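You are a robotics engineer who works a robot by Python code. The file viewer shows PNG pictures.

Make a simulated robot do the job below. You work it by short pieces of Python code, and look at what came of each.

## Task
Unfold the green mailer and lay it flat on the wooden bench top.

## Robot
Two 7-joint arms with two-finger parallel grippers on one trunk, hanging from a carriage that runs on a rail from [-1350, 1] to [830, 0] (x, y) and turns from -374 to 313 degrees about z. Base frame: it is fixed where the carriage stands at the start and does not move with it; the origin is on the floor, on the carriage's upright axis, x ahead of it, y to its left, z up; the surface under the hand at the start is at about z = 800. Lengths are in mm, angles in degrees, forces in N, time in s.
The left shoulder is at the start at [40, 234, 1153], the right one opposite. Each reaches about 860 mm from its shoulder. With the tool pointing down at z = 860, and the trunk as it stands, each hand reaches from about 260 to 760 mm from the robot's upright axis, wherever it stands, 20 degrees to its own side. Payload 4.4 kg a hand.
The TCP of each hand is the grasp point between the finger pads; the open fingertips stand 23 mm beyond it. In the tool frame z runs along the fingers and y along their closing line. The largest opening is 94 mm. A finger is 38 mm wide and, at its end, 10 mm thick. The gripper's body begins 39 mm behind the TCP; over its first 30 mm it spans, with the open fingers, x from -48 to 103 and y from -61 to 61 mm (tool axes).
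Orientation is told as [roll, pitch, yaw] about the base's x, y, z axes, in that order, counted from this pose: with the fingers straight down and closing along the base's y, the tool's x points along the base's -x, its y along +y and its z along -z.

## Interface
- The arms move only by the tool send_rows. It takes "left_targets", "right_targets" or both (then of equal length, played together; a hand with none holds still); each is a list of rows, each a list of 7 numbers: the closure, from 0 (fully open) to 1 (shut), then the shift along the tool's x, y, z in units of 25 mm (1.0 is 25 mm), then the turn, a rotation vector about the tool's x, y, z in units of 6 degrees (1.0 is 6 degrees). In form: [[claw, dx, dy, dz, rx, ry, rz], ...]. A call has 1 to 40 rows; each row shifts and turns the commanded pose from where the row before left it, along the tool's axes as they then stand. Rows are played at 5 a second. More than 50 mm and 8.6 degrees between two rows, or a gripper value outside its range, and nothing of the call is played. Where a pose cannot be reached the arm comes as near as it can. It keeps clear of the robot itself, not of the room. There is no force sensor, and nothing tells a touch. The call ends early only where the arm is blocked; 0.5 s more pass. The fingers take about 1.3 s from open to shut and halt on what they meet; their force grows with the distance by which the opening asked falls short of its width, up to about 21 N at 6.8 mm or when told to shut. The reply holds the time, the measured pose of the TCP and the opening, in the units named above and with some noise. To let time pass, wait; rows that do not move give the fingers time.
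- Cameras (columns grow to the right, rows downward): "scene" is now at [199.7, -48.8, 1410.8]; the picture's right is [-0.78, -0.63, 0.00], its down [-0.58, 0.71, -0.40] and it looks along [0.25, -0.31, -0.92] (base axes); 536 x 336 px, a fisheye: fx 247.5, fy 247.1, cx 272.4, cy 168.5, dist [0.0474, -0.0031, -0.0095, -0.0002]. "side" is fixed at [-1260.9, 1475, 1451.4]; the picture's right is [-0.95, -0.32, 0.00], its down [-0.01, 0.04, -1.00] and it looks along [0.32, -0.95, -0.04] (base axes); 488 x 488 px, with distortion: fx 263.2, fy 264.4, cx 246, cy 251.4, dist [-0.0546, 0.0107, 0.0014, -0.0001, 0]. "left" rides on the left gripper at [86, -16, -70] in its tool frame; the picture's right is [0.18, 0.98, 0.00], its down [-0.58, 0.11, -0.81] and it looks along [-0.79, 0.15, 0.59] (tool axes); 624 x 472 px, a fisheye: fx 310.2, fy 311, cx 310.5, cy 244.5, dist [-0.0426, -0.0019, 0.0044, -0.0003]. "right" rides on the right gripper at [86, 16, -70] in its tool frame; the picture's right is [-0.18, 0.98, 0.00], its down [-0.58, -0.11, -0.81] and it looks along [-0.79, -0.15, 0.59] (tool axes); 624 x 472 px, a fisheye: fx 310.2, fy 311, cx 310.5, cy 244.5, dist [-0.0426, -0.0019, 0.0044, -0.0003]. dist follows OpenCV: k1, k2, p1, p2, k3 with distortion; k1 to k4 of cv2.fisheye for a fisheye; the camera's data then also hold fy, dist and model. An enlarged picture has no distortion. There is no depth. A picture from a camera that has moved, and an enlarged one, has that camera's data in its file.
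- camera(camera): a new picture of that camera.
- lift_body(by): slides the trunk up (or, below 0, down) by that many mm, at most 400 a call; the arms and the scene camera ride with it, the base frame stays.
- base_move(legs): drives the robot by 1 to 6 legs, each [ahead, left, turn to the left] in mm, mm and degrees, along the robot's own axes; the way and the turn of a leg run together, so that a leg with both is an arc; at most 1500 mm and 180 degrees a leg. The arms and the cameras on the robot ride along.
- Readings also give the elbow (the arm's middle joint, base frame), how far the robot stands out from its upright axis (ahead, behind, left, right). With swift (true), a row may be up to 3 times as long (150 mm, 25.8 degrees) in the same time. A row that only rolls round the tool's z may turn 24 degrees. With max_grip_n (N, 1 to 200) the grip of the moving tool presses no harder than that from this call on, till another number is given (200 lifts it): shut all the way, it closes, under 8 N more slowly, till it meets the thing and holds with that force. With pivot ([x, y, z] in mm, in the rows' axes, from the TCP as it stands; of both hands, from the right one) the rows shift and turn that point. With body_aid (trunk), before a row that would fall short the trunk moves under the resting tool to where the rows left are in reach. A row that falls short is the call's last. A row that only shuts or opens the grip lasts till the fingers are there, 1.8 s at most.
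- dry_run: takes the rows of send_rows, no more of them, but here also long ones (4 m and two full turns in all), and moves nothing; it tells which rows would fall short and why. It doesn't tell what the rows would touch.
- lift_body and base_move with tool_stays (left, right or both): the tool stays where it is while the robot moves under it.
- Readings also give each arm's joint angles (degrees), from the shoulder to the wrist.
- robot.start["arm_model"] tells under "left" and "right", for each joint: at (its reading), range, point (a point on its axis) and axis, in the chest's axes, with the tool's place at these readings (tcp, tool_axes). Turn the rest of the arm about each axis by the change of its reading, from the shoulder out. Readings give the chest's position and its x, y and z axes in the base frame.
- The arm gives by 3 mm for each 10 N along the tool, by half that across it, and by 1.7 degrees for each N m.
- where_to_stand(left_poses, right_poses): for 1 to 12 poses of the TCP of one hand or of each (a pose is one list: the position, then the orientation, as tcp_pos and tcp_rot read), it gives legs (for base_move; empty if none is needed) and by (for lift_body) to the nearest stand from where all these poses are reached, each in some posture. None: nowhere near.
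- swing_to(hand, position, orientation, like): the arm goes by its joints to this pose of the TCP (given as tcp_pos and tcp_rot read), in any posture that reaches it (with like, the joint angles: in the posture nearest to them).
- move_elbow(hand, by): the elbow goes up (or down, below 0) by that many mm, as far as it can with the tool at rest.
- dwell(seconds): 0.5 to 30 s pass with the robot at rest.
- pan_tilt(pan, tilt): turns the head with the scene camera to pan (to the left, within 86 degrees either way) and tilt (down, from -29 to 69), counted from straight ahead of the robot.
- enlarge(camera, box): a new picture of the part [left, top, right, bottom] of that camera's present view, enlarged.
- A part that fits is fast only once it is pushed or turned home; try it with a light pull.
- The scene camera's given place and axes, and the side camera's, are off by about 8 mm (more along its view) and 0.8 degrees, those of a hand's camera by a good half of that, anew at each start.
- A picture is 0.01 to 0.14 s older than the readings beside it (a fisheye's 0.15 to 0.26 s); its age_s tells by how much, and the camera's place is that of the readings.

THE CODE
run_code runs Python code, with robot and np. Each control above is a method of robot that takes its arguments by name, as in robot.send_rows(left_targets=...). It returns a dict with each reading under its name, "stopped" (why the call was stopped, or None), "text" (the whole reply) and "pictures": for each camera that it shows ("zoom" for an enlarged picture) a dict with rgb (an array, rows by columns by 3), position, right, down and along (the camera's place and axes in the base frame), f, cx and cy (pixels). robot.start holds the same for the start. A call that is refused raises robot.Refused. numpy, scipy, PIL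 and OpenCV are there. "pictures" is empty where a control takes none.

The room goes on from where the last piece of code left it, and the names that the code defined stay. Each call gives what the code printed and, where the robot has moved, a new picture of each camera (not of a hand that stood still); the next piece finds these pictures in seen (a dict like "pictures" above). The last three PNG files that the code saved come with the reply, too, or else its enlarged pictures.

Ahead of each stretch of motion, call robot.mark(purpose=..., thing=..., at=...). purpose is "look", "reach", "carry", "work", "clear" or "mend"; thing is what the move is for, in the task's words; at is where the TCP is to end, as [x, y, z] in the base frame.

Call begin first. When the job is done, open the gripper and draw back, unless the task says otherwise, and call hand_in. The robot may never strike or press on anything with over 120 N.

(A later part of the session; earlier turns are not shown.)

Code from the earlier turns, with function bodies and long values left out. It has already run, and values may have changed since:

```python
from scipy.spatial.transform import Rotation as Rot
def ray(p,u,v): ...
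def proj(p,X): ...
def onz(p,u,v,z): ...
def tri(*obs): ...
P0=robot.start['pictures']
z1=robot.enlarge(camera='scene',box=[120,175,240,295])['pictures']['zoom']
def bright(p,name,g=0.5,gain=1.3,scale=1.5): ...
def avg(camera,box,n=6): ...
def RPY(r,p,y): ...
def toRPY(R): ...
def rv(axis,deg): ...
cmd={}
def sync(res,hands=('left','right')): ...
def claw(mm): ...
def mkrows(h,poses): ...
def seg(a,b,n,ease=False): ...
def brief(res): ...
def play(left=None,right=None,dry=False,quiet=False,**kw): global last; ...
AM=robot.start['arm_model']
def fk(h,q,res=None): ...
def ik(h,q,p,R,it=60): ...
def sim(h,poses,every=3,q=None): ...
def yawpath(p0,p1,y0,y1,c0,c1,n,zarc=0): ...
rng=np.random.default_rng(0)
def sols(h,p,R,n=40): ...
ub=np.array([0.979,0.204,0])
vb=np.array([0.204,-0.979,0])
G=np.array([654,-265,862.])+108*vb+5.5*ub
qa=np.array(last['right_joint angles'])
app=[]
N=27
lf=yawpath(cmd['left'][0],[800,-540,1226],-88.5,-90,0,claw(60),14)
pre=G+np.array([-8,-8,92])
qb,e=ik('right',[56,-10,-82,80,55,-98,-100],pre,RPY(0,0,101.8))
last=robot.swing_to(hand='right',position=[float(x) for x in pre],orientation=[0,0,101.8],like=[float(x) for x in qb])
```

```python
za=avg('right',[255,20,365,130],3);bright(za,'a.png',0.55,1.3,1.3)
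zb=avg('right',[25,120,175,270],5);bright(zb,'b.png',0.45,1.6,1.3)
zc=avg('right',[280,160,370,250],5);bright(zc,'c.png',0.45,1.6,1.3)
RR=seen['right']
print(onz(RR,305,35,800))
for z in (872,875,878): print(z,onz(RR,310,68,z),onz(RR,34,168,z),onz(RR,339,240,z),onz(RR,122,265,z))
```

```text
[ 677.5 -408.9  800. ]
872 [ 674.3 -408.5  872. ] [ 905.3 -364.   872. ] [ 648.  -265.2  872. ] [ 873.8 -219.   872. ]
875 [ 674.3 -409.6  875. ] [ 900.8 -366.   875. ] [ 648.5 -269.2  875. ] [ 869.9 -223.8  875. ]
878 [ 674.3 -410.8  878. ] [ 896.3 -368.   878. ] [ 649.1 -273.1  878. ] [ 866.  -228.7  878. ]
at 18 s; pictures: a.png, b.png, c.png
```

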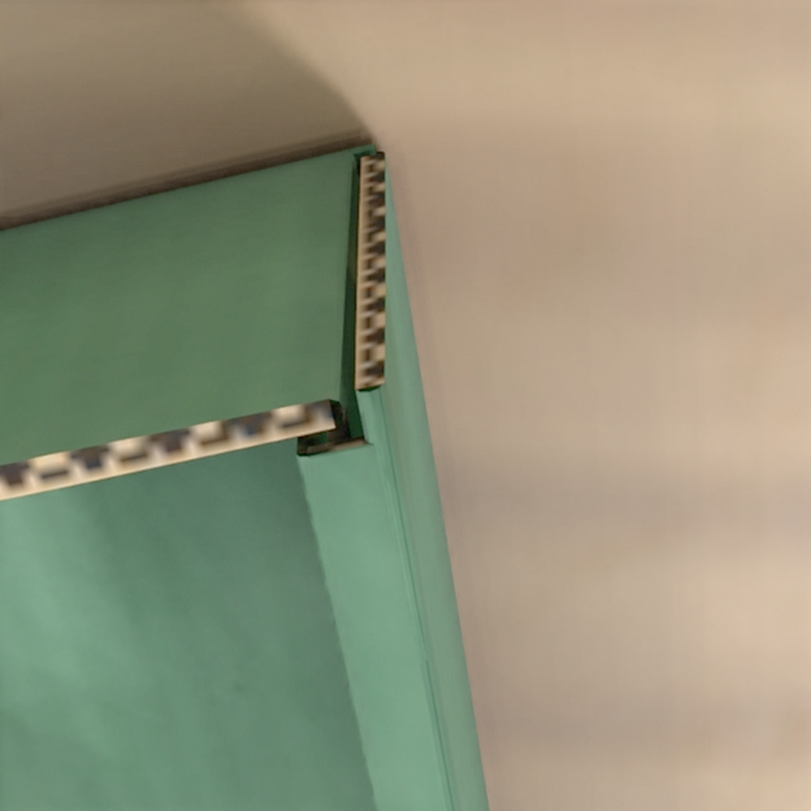

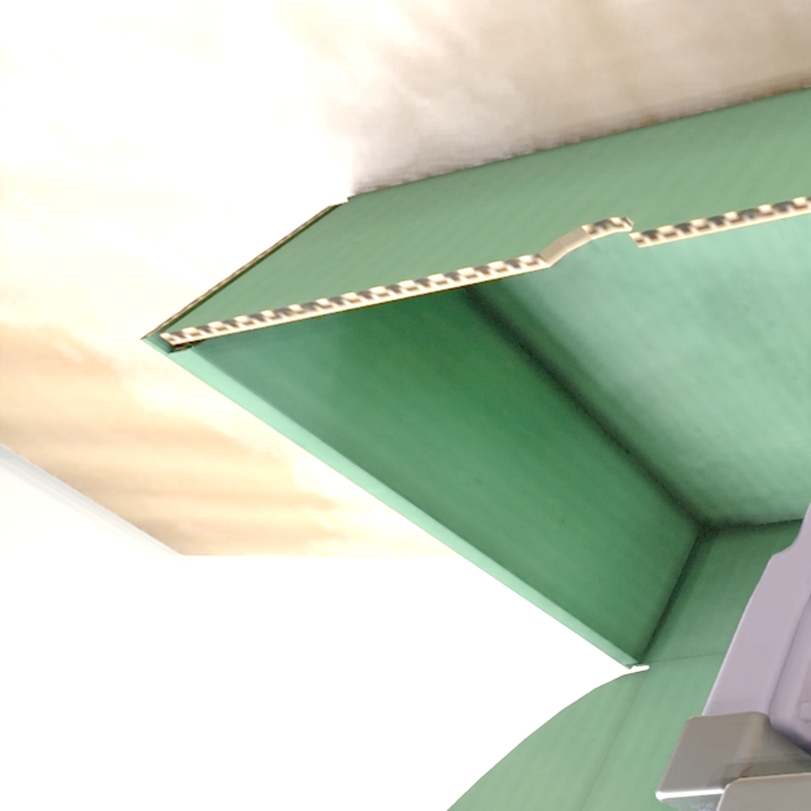

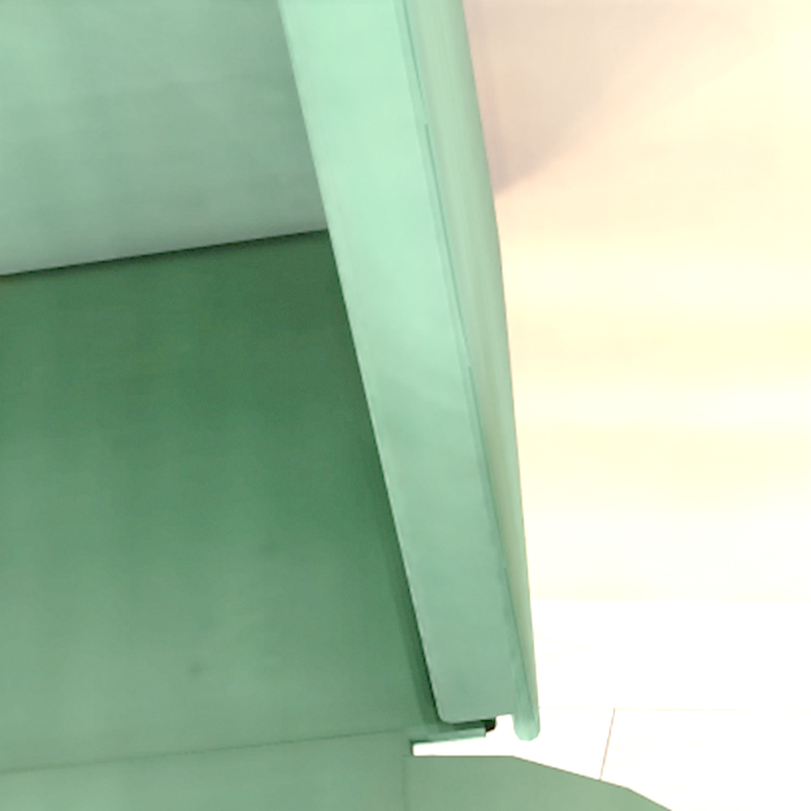

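```python
print(tri((za,383/1.3,387/1.3),(z1,467,128)),tri((za,385/1.3,153/1.3),(z1,479,155)))
print(tri((zb,143/1.3,339/1.3),(z1,157,128)))
G=np.array([673.5,-369,860]);RG=RPY(0,0,101.3)
robot.mark(purpose="reach",thing="green mailer's side wall",at=[float(x) for x in G])
ps=seg(cmd['right'],[G,RG,claw(30)],6,True)
ps+=[[G,RG,1.0]]
play(right=ps,max_grip_n=20)
```

```text
(array([ 677.5, -412.3,  877.3]), array([1.3, 1.3])) (array([ 678.5, -411. ,  810.6]), array([2.3, 2.3]))
(array([ 917.9, -362.6,  869.9]), array([3.8, 3.8]))
t 20.5 stopped None
left [800.7, -540.0, 1225.5] [0.3, 0.1, -90.2] open 60.0 err [ 0.7  0.  -0.5] [ 0.1 -0.3 -0.2] elbow [987.8, -288.1, 1308.4] q [101.4, 50.0, -84.8, 92.5, 97.9, -103.8, 42.0]
right [673.6, -370.4, 859.5] [0.1, -0.1, 101.4] open 9.2 err [ 0.1 -1.4 -0.5] [0.1 0.1 0.1] elbow [351.0, -331.5, 1032.9] q [52.0, -10.1, -86.1, 77.8, 51.3, -91.8, -104.0]
at 21 s; pictures: scene, right, side
```

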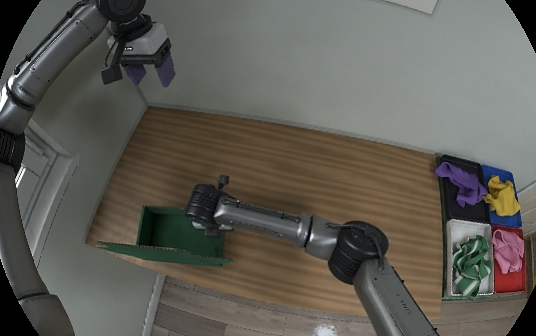

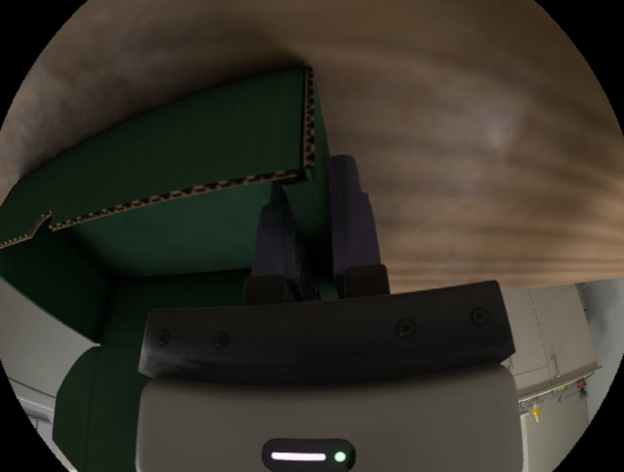

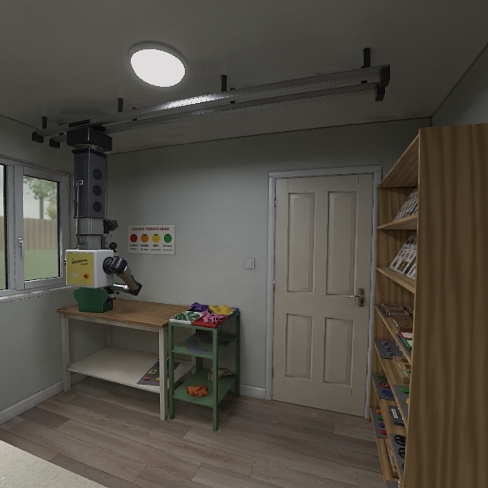

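```python
G2=np.array([596.,-340,860])
N=34;car=[]
for i in range(1,N+1):
    s=i/N
    sy=np.clip((i-1)/(N-2.5),0,1);e=0.6*sy+0.4*(1-np.cos(np.pi*sy))/2
    p=G+(G2-G)*e;p[2]+=22*min(1,np.sin(np.pi*s)*3.0)
    car.append([p,RPY(0,0,101.3+(-90-101.3)*e),1.0])
print(max(np.abs(np.array(mkrows('right',car))[:,6]))*6)
sim('right',car,8)
d=play(right=car,dry=True)
if 'would fall short' not in d['text']:
    robot.mark(purpose="carry",thing="green mailer",at=[float(x) for x in G2])
    play(right=car)
```

```text
7.456831170324793
0 [ 673.5 -369.   866.1] elbow [ 348.3 -334.  1032.4] q [  52.3   -9.7  -85.8   79.3   51.5  -92.7 -103.2] e 0.1
8 [ 657.  -362.8  882. ] elbow [ 335.4 -316.5 1006.4] q [  46.8   -7.9  -78.4   85.3   45.  -100.5  -64.9] e 0.1
16 [ 634.  -354.2  882. ] elbow [ 328.8 -270.1  961.8] q [  35.9   -7.3  -67.9   91.    32.3 -109.2  -16.1] e 0.0
24 [ 611.2 -345.7  882. ] elbow [ 328.7 -224.8  932.1] q [  26.8   -7.8  -59.7   96.2   21.3 -115.    31.4] e 0.7
32 [ 596.  -340.   866.1] elbow [ 312.7 -214.8  923.1] q [  24.7   -5.3  -59.8   97.9   20.4 -113.9   68.2] e 0.1
33 [ 596. -340.  860.] elbow [ 311.4 -213.4  922.2] q [  24.5   -5.1  -60.    97.3   20.2 -112.9   68. ] e 0.1
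every row is in reach
t 27.8 stopped None
left [800.8, -539.7, 1225.6] [0.3, 0.1, -90.2] open 60.0 err [ 0.8  0.3 -0.4] [ 0.1 -0.3 -0.2] elbow [987.8, -288.1, 1308.4] q [101.4, 50.0, -84.8, 92.5, 97.9, -103.8, 42.0]
right [596.2, -340.1, 859.9] [-0.3, -0.1, -90.0] open 9.3 err [ 0.2 -0.1 -0.1] [-0.1  0.3 -0. ] elbow [277.8, -288.7, 968.2] q [39.5, 0.7, -76.1, 96.8, 39.5, -103.8, 84.7]
at 28 s; pictures: scene, right, side
```

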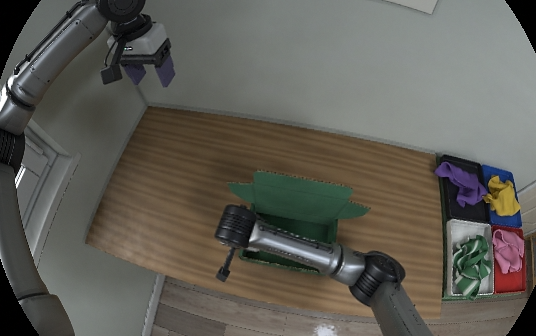

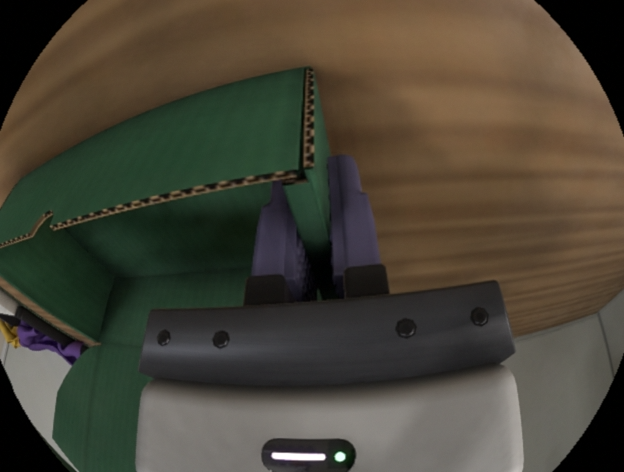

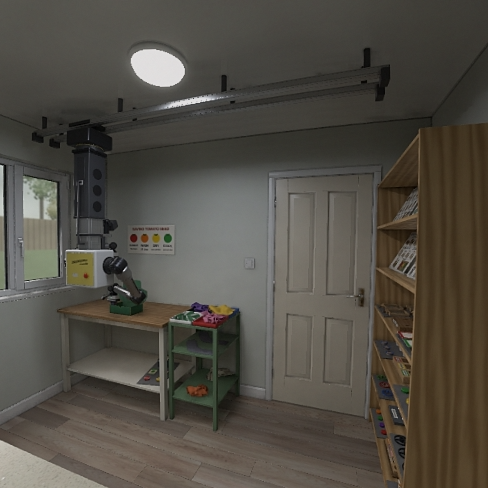

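```python
zg=avg('right',[250,50,390,190],3);bright(zg,'a.png',0.5,1.4,1.5)
zg2=avg('right',[240,130,400,310],3);bright(zg2,'b.png',0.5,1.4,1.5)
pose_g=(np.array(last['right_tcp_pos']),RPY(*last['right_tcp_rot']))
zsc=avg('scene',[215,155,385,290],2);bright(zsc,'c.png',0.7,1.1,1.5)
```

```text
at 28 s; pictures: a.png, b.png, c.png
```

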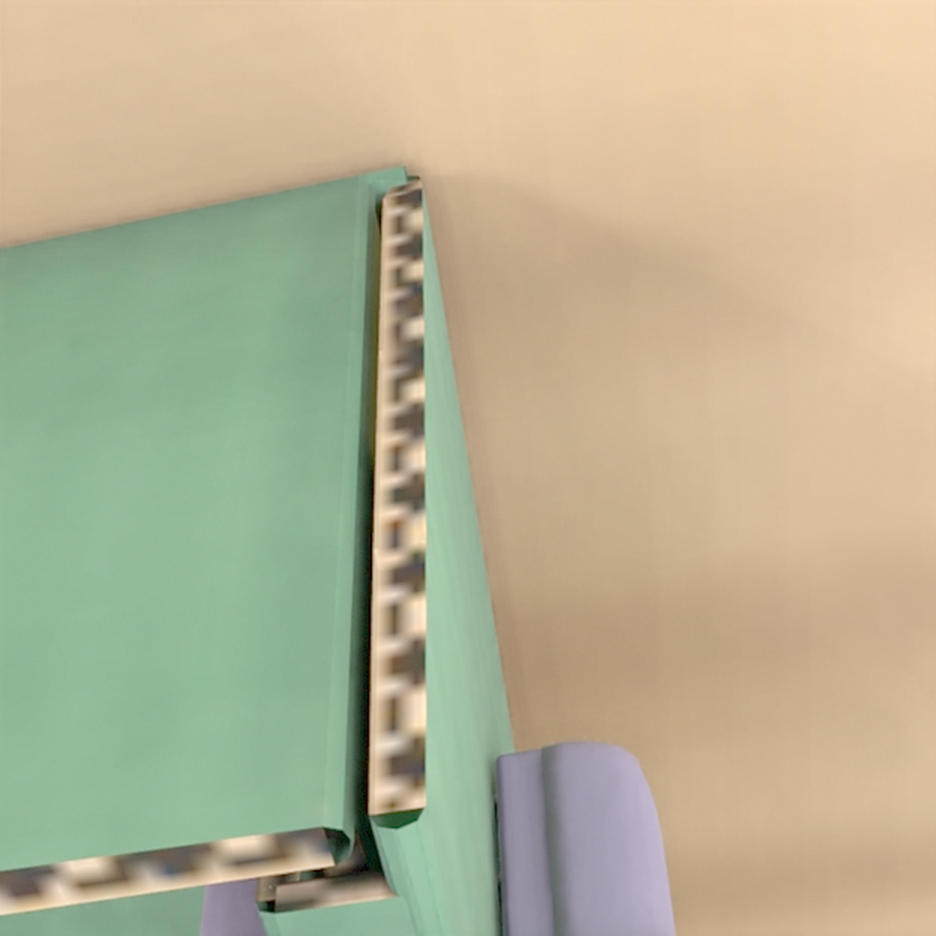

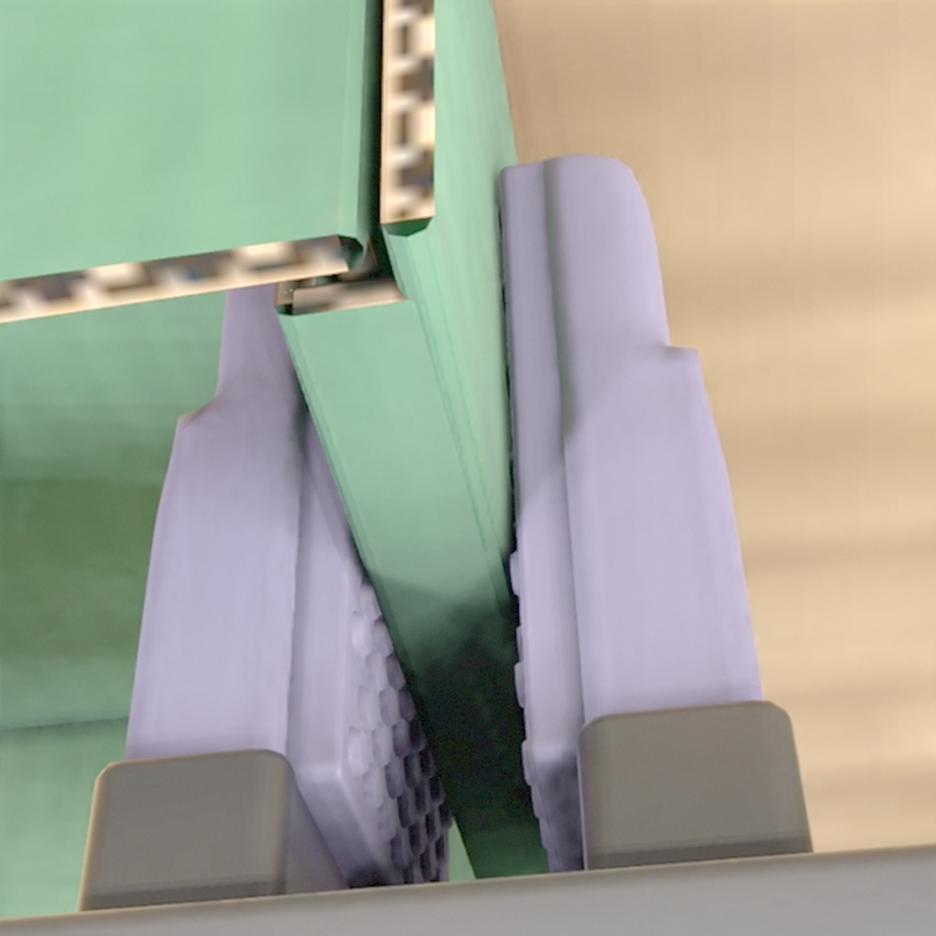

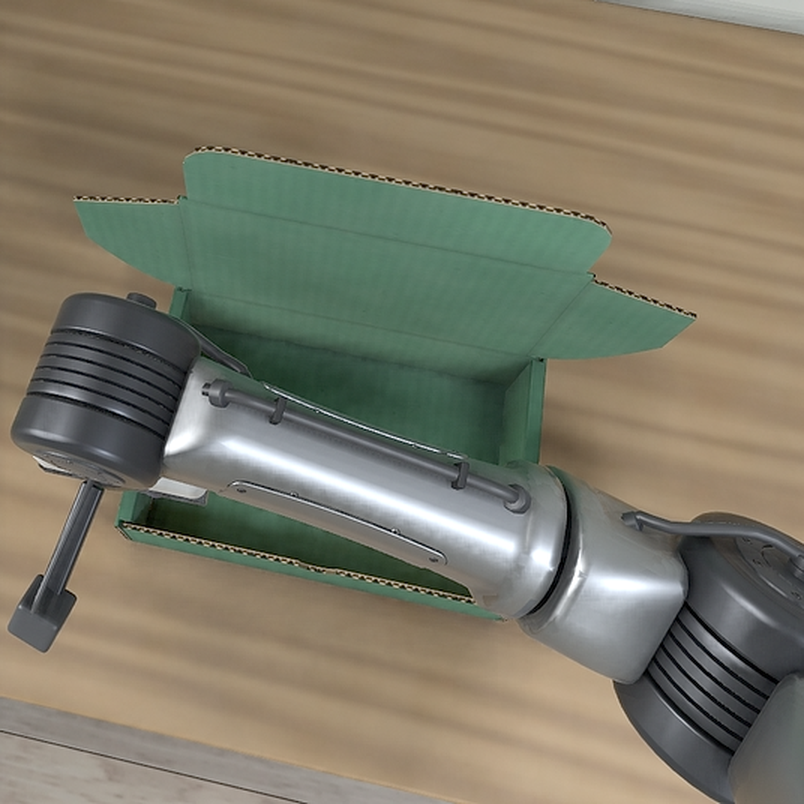

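```python
def totool(pose,X): return pose[1].T@(np.array(X)-pose[0])
def toolray(p,pose,u,v):
    o,d=ray(p,u,v);return totool(pose,o),pose[1].T@d
o,d=toolray(zg,pose_g,500/1.5,758/1.5);print('cam in tool',o,'pad tip at z=23',o+d*(23-o[2])/d[2])
o,d=toolray(zg,pose_g,640/1.5,755/1.5);print('finger outer tip at z=23',o+d*(23-o[2])/d[2])
pose_pre=(np.array([674.6,-377.9,953.3]),RPY(0.3,0,101.7))
o,d=toolray(RR,pose_pre,435.5,148);print('open pad',o,o+d*(23-o[2])/d[2])
o,d=toolray(RR,pose_pre,203,182);print('open pad2',o,o+d*(23-o[2])/d[2])
# the box moved rigidly with the tool: map this view back to the grip pose
def mapcam(p,a,b):
    q=dict(p);T=b[1]@a[1].T
    q['position']=T@(np.array(p['position'])-a[0])+b[0]
    for k in ('right','down','along'): q[k]=T@np.array(p[k])
    return q
pose_g0=(np.array([673.6,-370.4,859.5]),RPY(0.1,-0.1,101.4))
za_m=mapcam(za,pose_g0,pose_g);zb_m=mapcam(zb,pose_g0,pose_g);zc_m=mapcam(zc,pose_g0,pose_g)
print('top outer corner',tri((zg,425/1.5,808/1.5),(za_m,383/1.3,387/1.3),(zsc,116/1.5,522/1.5)))
for z in (868,871,874): print(z,onz(zg,425/1.5,808/1.5,z),onz(zg,370/1.5,813/1.5,z),onz(za_m,383/1.3,387/1.3,z),onz(zsc,116/1.5,522/1.5,z),onz(zsc,178/1.5,287/1.5,z),onz(zsc,547/1.5,359/1.5,z))
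o,d=ray(zg,425/1.5,808/1.5);o2,d2=ray(zg,422/1.5,178/1.5)
for y in (-302,-304,-306): print(y,o+d*(y-o[1])/d[1],o2+d2*(y-o2[1])/d2[1])
print(onz(zsc,504/1.5,620/1.5,800),onz(zsc,133/1.5,541/1.5,800))
print('table edge',onz(zsc,0,697/1.5,800),onz(zsc,480/1.5,803/1.5,800),'back',onz(zsc,600/1.5,0,800),onz(zsc,803/1.5,33/1.5,800))
for nm,uv in dict(tuckL=(205,147),tuckR=(590,213),lidL=(181,198),lidR=(594,277),wingL=(75,198),wingR=(696,316)).items():
    o,d=ray(zsc,uv[0]/1.5,uv[1]/1.5);print(nm,o+d*(-453-o[1])/d[1])
```

```text
cam in tool [ 85.6  16.8 -70.1] pad tip at z=23 [13.8 10.1 23. ]
finger outer tip at z=23 [12.3 19.9 23. ]
open pad [ 86.6  17.  -71. ] [13.7 52.6 23. ]
open pad2 [ 86.6  17.  -71. ] [ 12.8 -43.1  23. ]
top outer corner (array([ 602.1, -298.4,  873.8]), array([3.6, 0.9, 3.6]))
868 [ 604.6 -304.5  868. ] [ 601.9 -304.3  868. ] [ 601.3 -301.3  868. ] [ 599.9 -297.1  868. ] [ 598.5 -447.3  868. ] [ 356.1 -447.   868. ]
871 [ 605. -302.  871.] [ 602.5 -301.9  871. ] [ 601.5 -300.3  871. ] [ 599.4 -296.8  871. ] [ 598.  -446.3  871. ] [ 356.8 -446.   871. ]
874 [ 605.5 -299.6  874. ] [ 603.  -299.4  874. ] [ 601.8 -299.2  874. ] [ 598.9 -296.5  874. ] [ 597.5 -445.3  874. ] [ 357.4 -445.   874. ]
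-302 [ 605. -302.  871.] [ 604.9 -302.   802.3]
-304 [ 604.7 -304.   868.6] [ 604.6 -304.   796.9]
-306 [ 604.3 -306.   866.1] [ 604.2 -306.   791.6]
[ 355.9 -296.4  800. ] [ 596.7 -295.3  800. ]
table edge [ 653.3 -192.7  800. ] [ 360.9 -196.2  800. ] back [ 319.4 -789.9  800. ] [ 152.5 -789.5  800. ]
tuckL [ 571.5 -453.  1067. ]
tuckR [ 385.4 -453.  1070.5]
lidL [ 588.4 -453.  1000.1]
lidR [ 362.9 -453.   997. ]
wingL [ 653.5 -453.   972.2]
wingR [ 299.8 -453.   969.9]
at 28 s; pictures: none, as the robot has not moved
```

```python
from scipy.interpolate import CubicSpline, PchipInterpolator
from scipy.spatial.transform import Slerp
def H(lean=0,yaw=-90,fwd=0):
    # lean: top of the hand toward +x; fwd: top of the hand toward +y (the robot)
    return rv([1,0,0],-fwd)@rv([0,1,0],lean)@RPY(0,0,yaw)
def spline(start,wps,ease=False):
    # wps: list of (nrows,pos,R,claw)
    t=[0];P=[np.array(start[0],float)];Rs=[start[1]];C=[start[2]]
    for n,p,R,c in wps: t.append(t[-1]+n);P.append(np.array(p,float));Rs.append(R);C.append(c)
    f=PchipInterpolator(t,np.array(P));sl=Slerp(t,Rot.from_matrix(np.array(Rs)))
    return [[f(i),sl(i).as_matrix(),float(np.interp(i,t,C))] for i in range(1,t[-1]+1)]
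def steps(h,ps):
    r_=np.array(mkrows(h,ps));return round(np.linalg.norm(r_[:,1:4],axis=1).max()*25,1),round(np.linalg.norm(r_[:,4:],axis=1).max()*6,1),len(ps)
def go(left=None,right=None,**kw):
    for h,x in (('left',left),('right',right)):
        if x is not None: print(h,'steps',steps(h,x))
    d=play(left=left,right=right,dry=True)
    if 'fall short' in d['text']: return None
    return play(left=left,right=right,**kw)
def tipc(x,y,z,R): # TCP for a fingertip centre at x,y,z
    return np.array([x,y,z],float)-23*R[:,2]
YW=-368;c40=claw(36)
RL=H(-10);RRt=H(10)
pl=tipc(595,YW,886,RL);pr=tipc(363,YW,886,RRt)
s0=[cmd['right'][0],cmd['right'][1],c40]
rt=[s0]+spline(s0,[(3,[592,-342,918],H(0),c40),(4,[470,-356,930],H(5),c40),(4,pr+[4,0,10],RRt,c40),(2,pr,RRt,c40)])
lf=spline(cmd['left'],[(4,[790,-470,1170],H(0),claw(55)),(5,[720,-385,1040],H(-3),claw(45)),(4,pl+[15,0,35],H(-9),c40),(2,pl,RL,c40)])
robot.mark(purpose="reach",thing="tops of the mailer's side walls",at=[float(x) for x in pl])
go(left=lf,right=rt)
```

```text
left steps (np.float64(43.2), np.float64(1.5), 15)
right steps (np.float64(39.8), np.float64(1.3), 14)
every row is in reach
t 31.4 stopped None
left [593.5, -368.9, 909.9] [10.0, 0.1, -89.9] open 36.1 err [ 2.5 -0.9  1.2] [0.1 0.  0.1] elbow [881.6, -351.4, 1143.0] q [72.4, 29.7, -103.4, 119.3, 65.8, -88.9, 92.4]
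right [366.5, -367.6, 907.6] [-9.8, 0.2, -90.1] open 36.2 err [-0.5  0.4 -1.1] [ 0.2 -0.2 -0.1] elbow [69.9, -338.3, 1094.5] q [61.1, 34.0, -90.9, 121.2, 60.8, -97.9, 89.5]
at 31 s; pictures: scene, right, left, side
```

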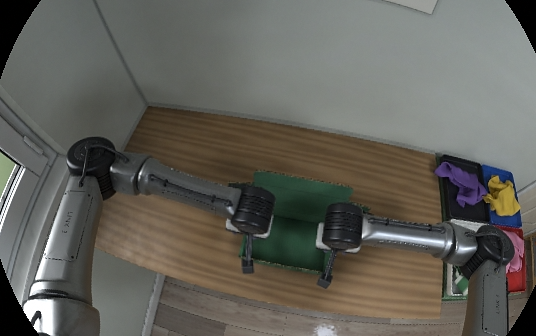

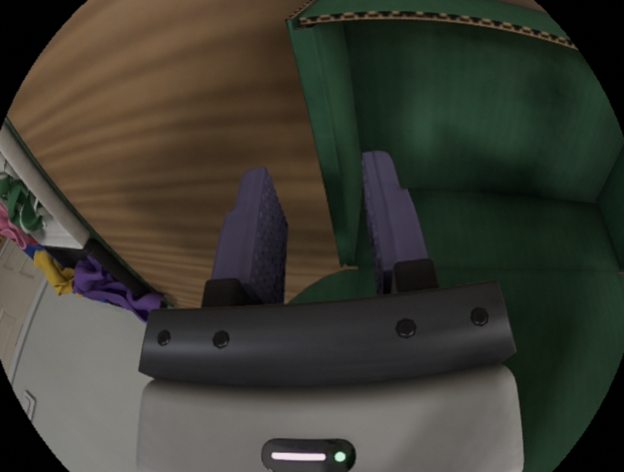

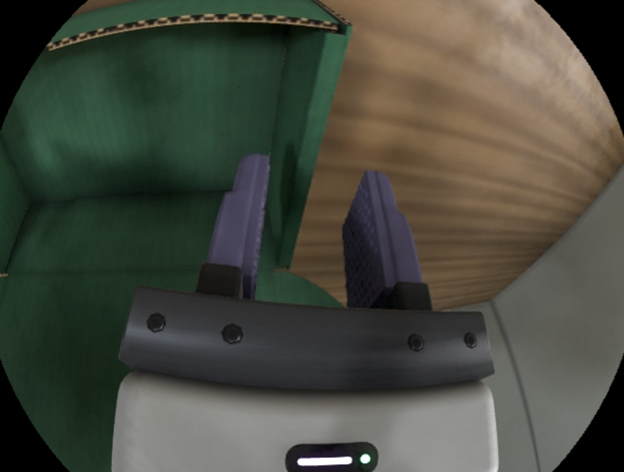

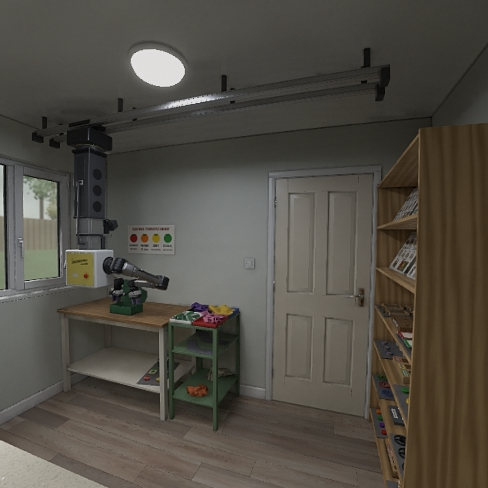

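```python
def poseof(res,h): return (np.array(res[h+'_tcp_pos']),RPY(*res[h+'_tcp_rot']))
hv=last
hr=avg('right',[200,0,480,280],2);bright(hr,'a.png',0.55,1.3,1.6)
hl=avg('left',[160,0,440,280],2);bright(hl,'b.png',0.55,1.3,1.6)
hs=avg('scene',[215,155,385,300],2);bright(hs,'c.png',0.7,1.1,1.6)
```

```text
at 31 s; pictures: a.png, b.png, c.png
```

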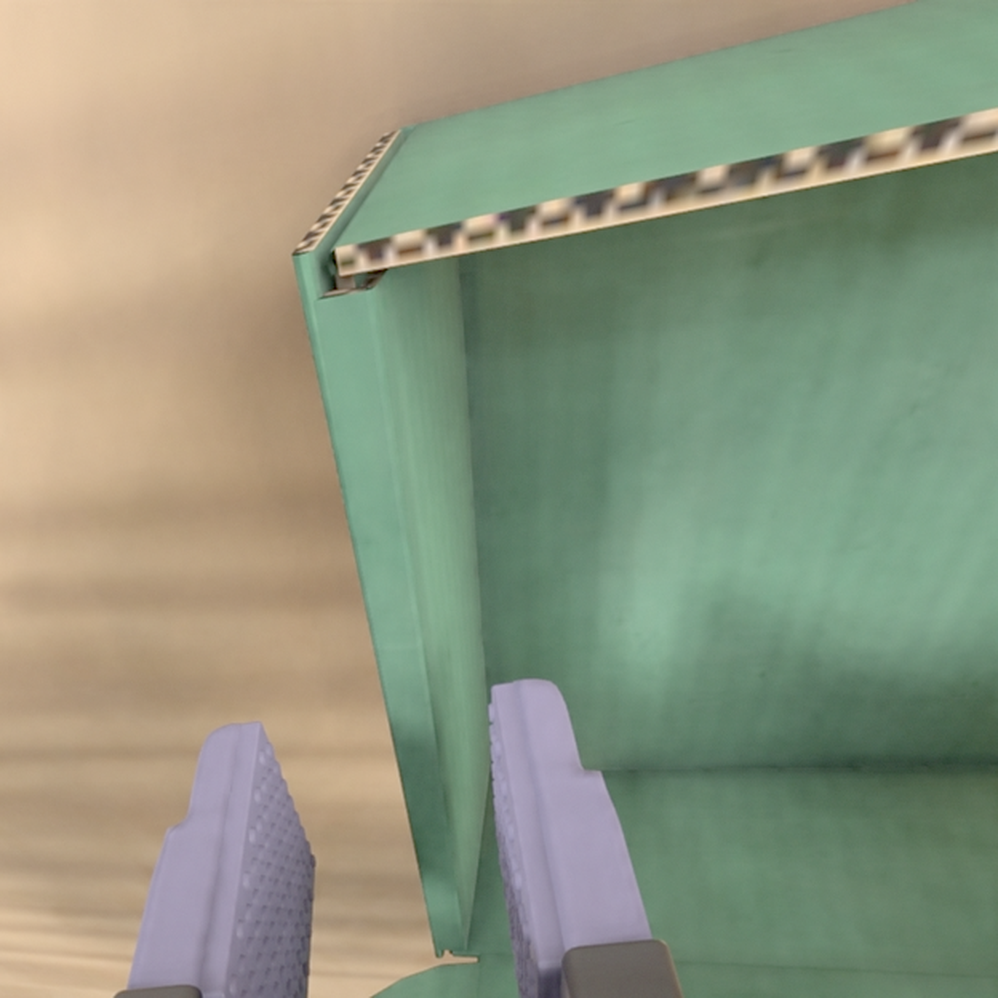

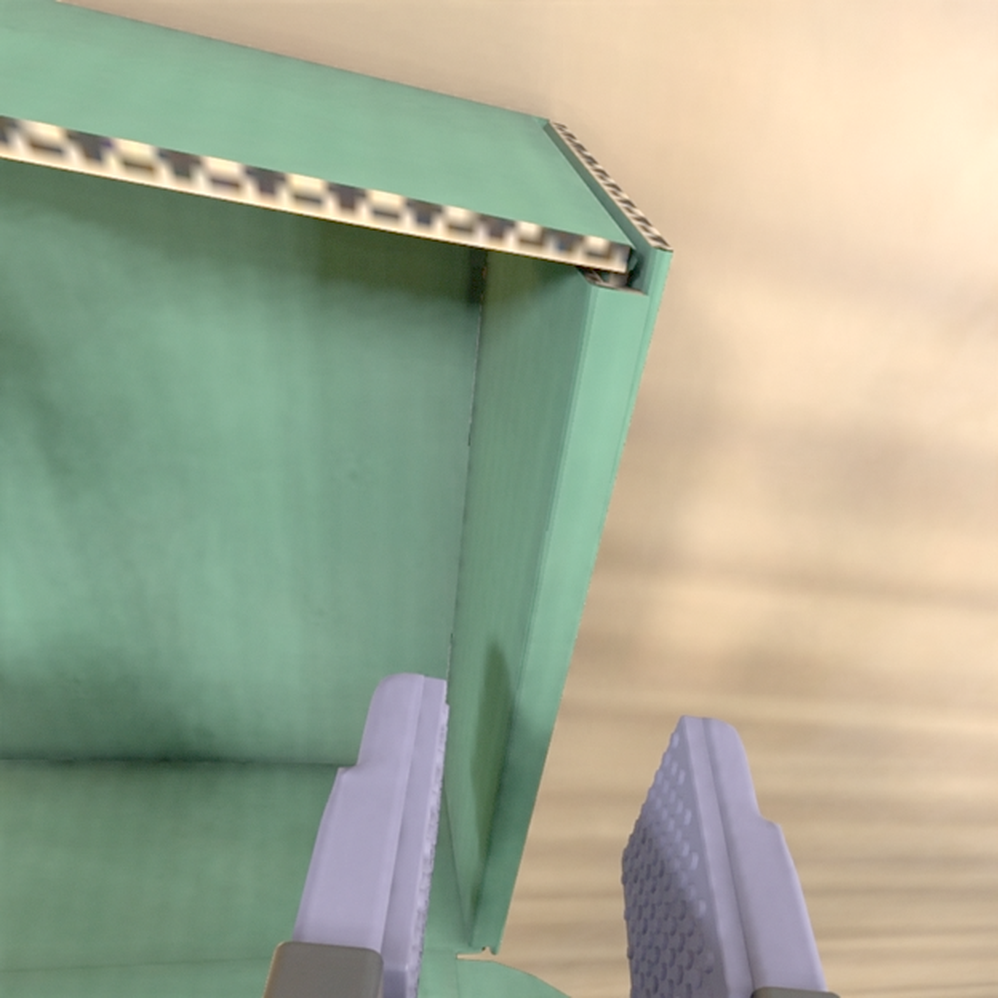

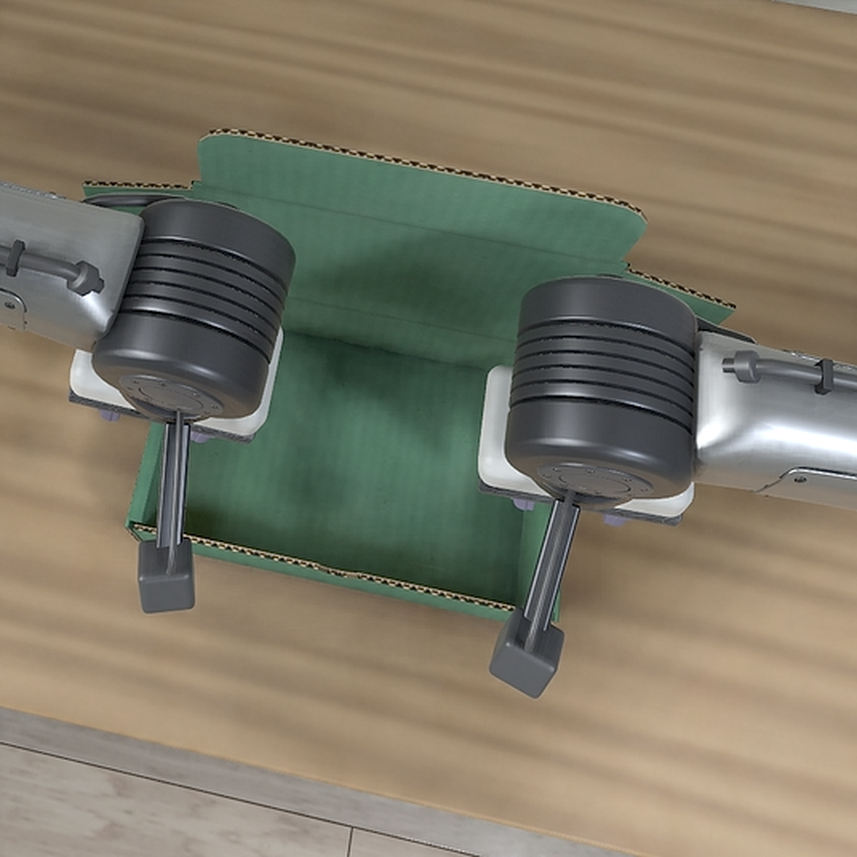

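```python
from scipy.optimize import least_squares
def corr(p,x):
    # x: shift along the camera's right, down, along (mm) and turn about them (deg)
    A=np.array([p['right'],p['down'],p['along']]).T;q=dict(p)
    q['position']=np.array(p['position'])+A@x[:3];B=A@Rot.from_rotvec(np.radians(x[3:6])).as_matrix()
    q['right'],q['down'],q['along']=B.T;return q
OB=[('right',zg,'AL',425/1.5,808/1.5),('right',za_m,'AL',383/1.3,387/1.3),('left',hl,'AL',672/1.6,250/1.6),('scene',zsc,'AL',116/1.5,522/1.5),('scene',hs,'AL',125/1.6,525/1.6),
('right',zg,'BL',422/1.5,180/1.5),('right',za_m,'BL',385/1.3,153/1.3),('left',hl,'BL',562/1.6,122/1.6),
('right',zc_m,'CL',538/1.3,735/1.3),('left',hl,'CL',498/1.6,950/1.6),('scene',zsc,'CL',175/1.5,288/1.5),
('right',hr,'AR',293/1.6,254/1.6),('right',zb_m,'AR',143/1.3,339/1.3),('right',hr,'BR',388/1.6,131/1.6),
('right',hr,'CR',437/1.6,955/1.6),('right',zb_m,'CR',632/1.3,668/1.3),('scene',zsc,'CR',547/1.5,359/1.5),('scene',hs,'AR',556/1.6,618/1.6)][:-1]
FO=[('right',hr,poseof(hv,'right'),-18.1,261/1.6,722/1.6),('right',hr,poseof(hv,'right'),18.1,492/1.6,686/1.6),('left',hl,poseof(hv,'left'),-18.05,445/1.6,680/1.6),('left',hl,poseof(hv,'left'),18.05,682/1.6,716/1.6),
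('right',zg,pose_g,4.65,500/1.5,758/1.5),('right',RR,pose_pre,47,435.5,148),('right',RR,pose_pre,-47,203,182),('left',P0['left'],poseof(robot.start,'left'),-47,195,149),('left',P0['left'],poseof(robot.start,'left'),47,431,184)]
def boxpts(b):
    xc,y0,psi,a,W,h,z0=b;T=rv([0,0,1],psi);o=np.array([xc,y0,z0])
    return {k:o+T@np.array(v) for k,v in dict(AL=(a,0,h),BL=(a,0,1.4),CL=(a,-W,h),AR=(-a,0,h),BR=(-a,0,1.4),CR=(-a,-W,h)).items()}
def res_(x):
    C=dict(right=x[0:6],left=x[6:12],scene=x[12:18]);B=boxpts(x[18:25]);out=[]
    def e(p,X,u,v,s):
        o,d=ray(p,u,v);w=X-o;return (w-d*(w@d))/s
    for c_,p,k,u,v in OB: out+=list(e(corr(p,C[c_]),B[k],u,v,1.0 if c_=='scene' else 0.7))
    for c_,p,ps,y,u,v in FO: out+=list(e(corr(p,C[c_]),ps[0]+ps[1]@np.array([x[25],y+np.sign(y)*x[26],23]),u,v,0.7))
    out+=list(x[0:3]/3)+list(x[3:6]/.35)+list(x[6:9]/3)+list(x[9:12]/.35)+list(x[12:15]/6)+list(x[15:18]/.6)+[(x[24]-800)/4,(x[25]-15)/4,(x[26]-.7)/1]
    return np.array(out)
x0=np.r_[np.zeros(18),479,-301,0,122,150,69,801,14,0.7]
sol=least_squares(res_,x0);xs=sol.x
np.set_printoptions(precision=2)
print('right',xs[:6],'left',xs[6:12],'scene',xs[12:18]);print('box',xs[18:25],'tip',xs[25:]);print('rms',np.sqrt(np.mean(sol.fun**2)))
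print('sd',np.sqrt(np.diag(np.linalg.inv(sol.jac.T@sol.jac)))[18:])
print(boxpts(xs[18:25]));print(np.linalg.norm(sol.fun[:3*(len(OB)+len(FO))].reshape(-1,3),axis=1))
np.set_printoptions(precision=1)
CAL=dict(right=xs[:6],left=xs[6:12],scene=xs[12:18])
```

```text
right [-5.11  0.44 -1.04 -0.19  0.44  0.37] left [ 0.05  2.27 -0.96  0.22 -0.05 -0.08] scene [ 1.51 -0.19  3.6   0.34 -0.23 -0.26]
box [ 480.06 -300.67    0.1   119.57  150.19   69.96  803.09] tip [13.66  1.1 ]
rms 0.8999887510185923
sd [0.4  1.9  0.13 0.29 0.89 1.61 1.83 1.93 0.35]
{'AL': array([ 599.63, -300.46,  873.05]), 'BL': array([ 599.63, -300.46,  804.49]), 'CL': array([ 599.9 , -450.65,  873.05]), 'AR': array([ 360.49, -300.89,  873.05]), 'BR': array([ 360.49, -300.89,  804.49]), 'CR': array([ 360.76, -451.08,  873.05])}
[1.8  2.67 0.42 0.92 0.75 2.47 2.24 0.38 1.45 0.88 1.9  0.42 0.58 0.93 0.16 1.28 1.28 0.68 1.46 3.23 2.82 0.56 1.67 1.28 2.59 2.04]
at 31 s; pictures: none, as the robot has not moved
```

```python
def resync(hands=('left','right')):
    for h in hands: cmd[h][0]=np.array(last[h+'_tcp_pos'],float);cmd[h][1]=RPY(*last[h+'_tcp_rot'])
resync()
def piv(x,y,z,R,s=4): return np.array([x,y,z],float)-(23-s)*R[:,2]
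XL,XR,ZT=594.6,365.4,872.5
pl=piv(XL,YW,ZT-4.5,RL);pr=piv(XR,YW,ZT-4.5,RRt)
lf=seg(cmd['left'],[pl,RL,claw(24)],3)+[[pl,RL,1.]]
rt=seg(cmd['right'],[pr,RRt,claw(24)],3)+[[pr,RRt,1.]]
robot.mark(purpose="reach",thing="tops of the mailer's side walls",at=[float(x) for x in pl])
play(left=lf,right=rt,max_grip_n=200)
def look2(boxr=[230,20,450,260],boxl=[190,20,410,260],g=0.55,gain=1.35,n=2,name='a.png',sc=1.3):
    a_=avg('left',boxl,n);b_=avg('right',boxr,n)
    h_=max(a_['rgb'].shape[0],b_['rgb'].shape[0])
    bright({'rgb':np.hstack([b_['rgb'],a_['rgb']])},name,g,gain,sc)
    return corr(a_,CAL['left']),corr(b_,CAL['right'])
vl,vr=look2()
```

```text
t 33.3 stopped None
left [590.2, -365.9, 886.3] [10.1, 0.0, -90.1] open 9.9 err [-1.1  2.1 -0.4] [-0.  -0.1 -0.1] elbow [876.2, -350.3, 1132.0] q [70.1, 28.9, -104.7, 117.0, 63.1, -87.4, 91.8]
right [369.9, -367.4, 886.9] [-10.5, -0.4, -90.0] open 9.8 err [1.2 0.6 0.2] [-0.4  0.5 -0. ] elbow [75.6, -338.8, 1089.6] q [60.1, 33.1, -93.2, 118.9, 58.0, -96.0, 89.4]
at 33 s; pictures: scene, right, left, side, a.png
```

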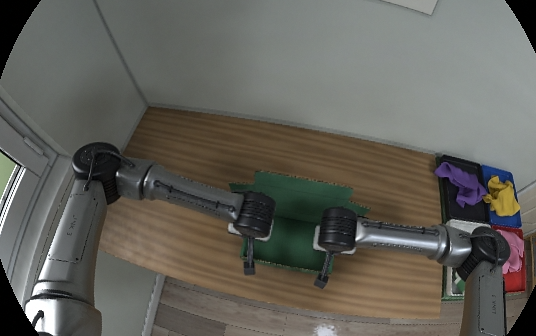

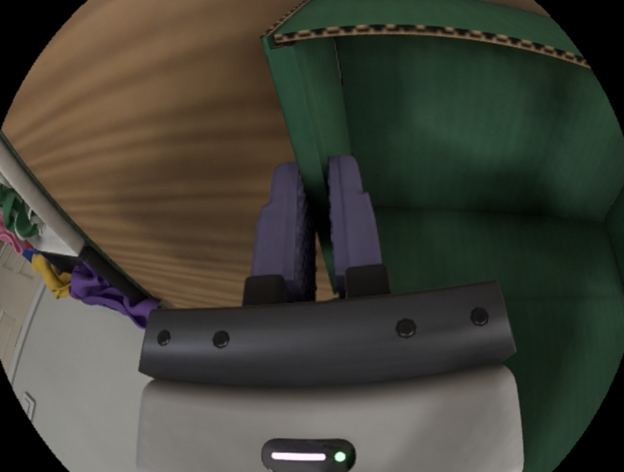

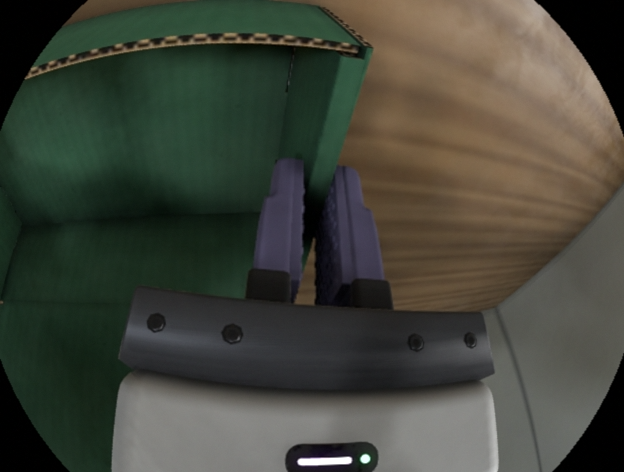

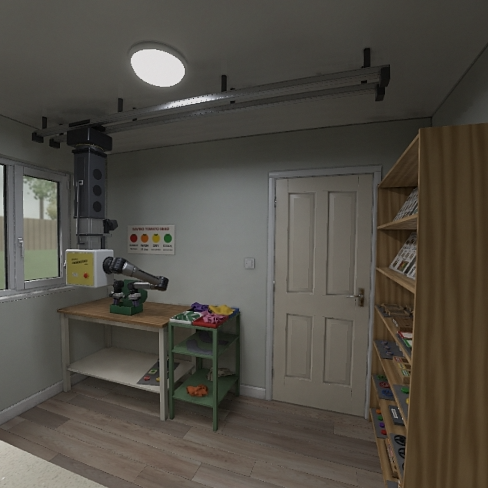

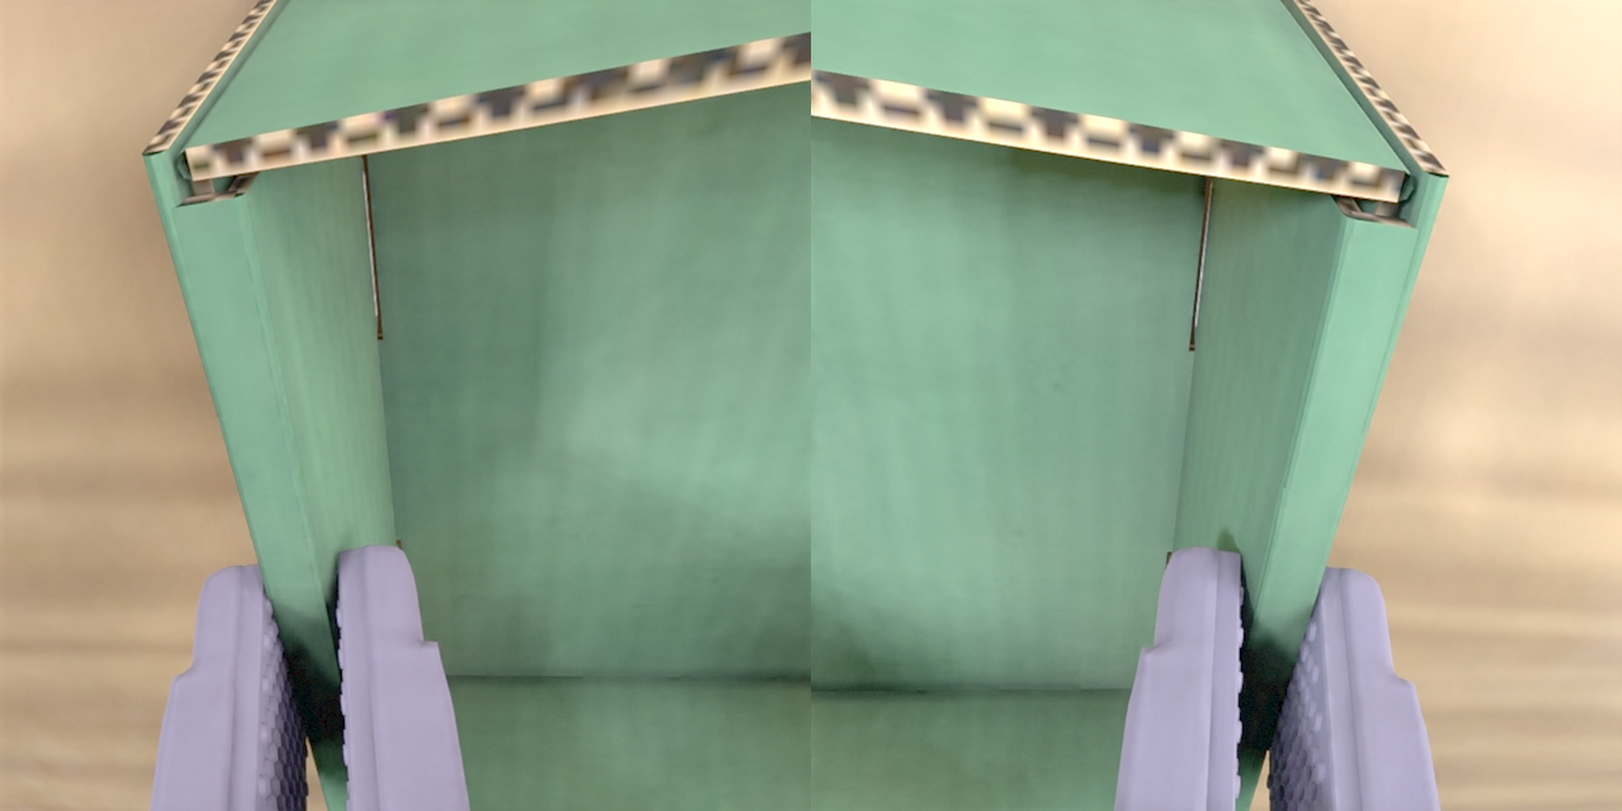

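```python
def rollpose(a,dz,dx=0,c=1.):
    # a: outward lean
    Rl=H(a);Rr_=H(-a)
    return [piv(XL+dx,YW,ZT-4.5+dz,Rl),Rl,c],[piv(XR-dx,YW,ZT-4.5+dz,Rr_),Rr_,c]
ps=[rollpose(-10+26*s,3.2*s) for s in np.linspace(0,1,9)[1:]]
robot.mark(purpose="work",thing="mailer's inner side walls",at=[float(x) for x in ps[-1][0][0]])
play(left=[p[0] for p in ps],right=[p[1] for p in ps])
vl,vr=look2([220,20,470,270],[160,20,410,270])
```

```text
t 35.4 stopped None
left [598.6, -366.4, 890.3] [-15.0, 0.0, -89.9] open 9.9 err [-1.2  1.6  0.8] [ 0.  -1.   0.1] elbow [950.5, -294.6, 1122.8] q [64.2, 42.4, -98.0, 121.4, 62.3, -64.4, 81.1]
right [359.4, -368.0, 891.3] [15.1, 0.0, -90.1] open 9.9 err [-0.8  0.   1.8] [ 0.   0.9 -0.1] elbow [4.4, -281.6, 1089.7] q [53.4, 45.9, -85.3, 123.3, 59.7, -71.0, 78.5]
at 35 s; pictures: scene, right, left, side, a.png
```

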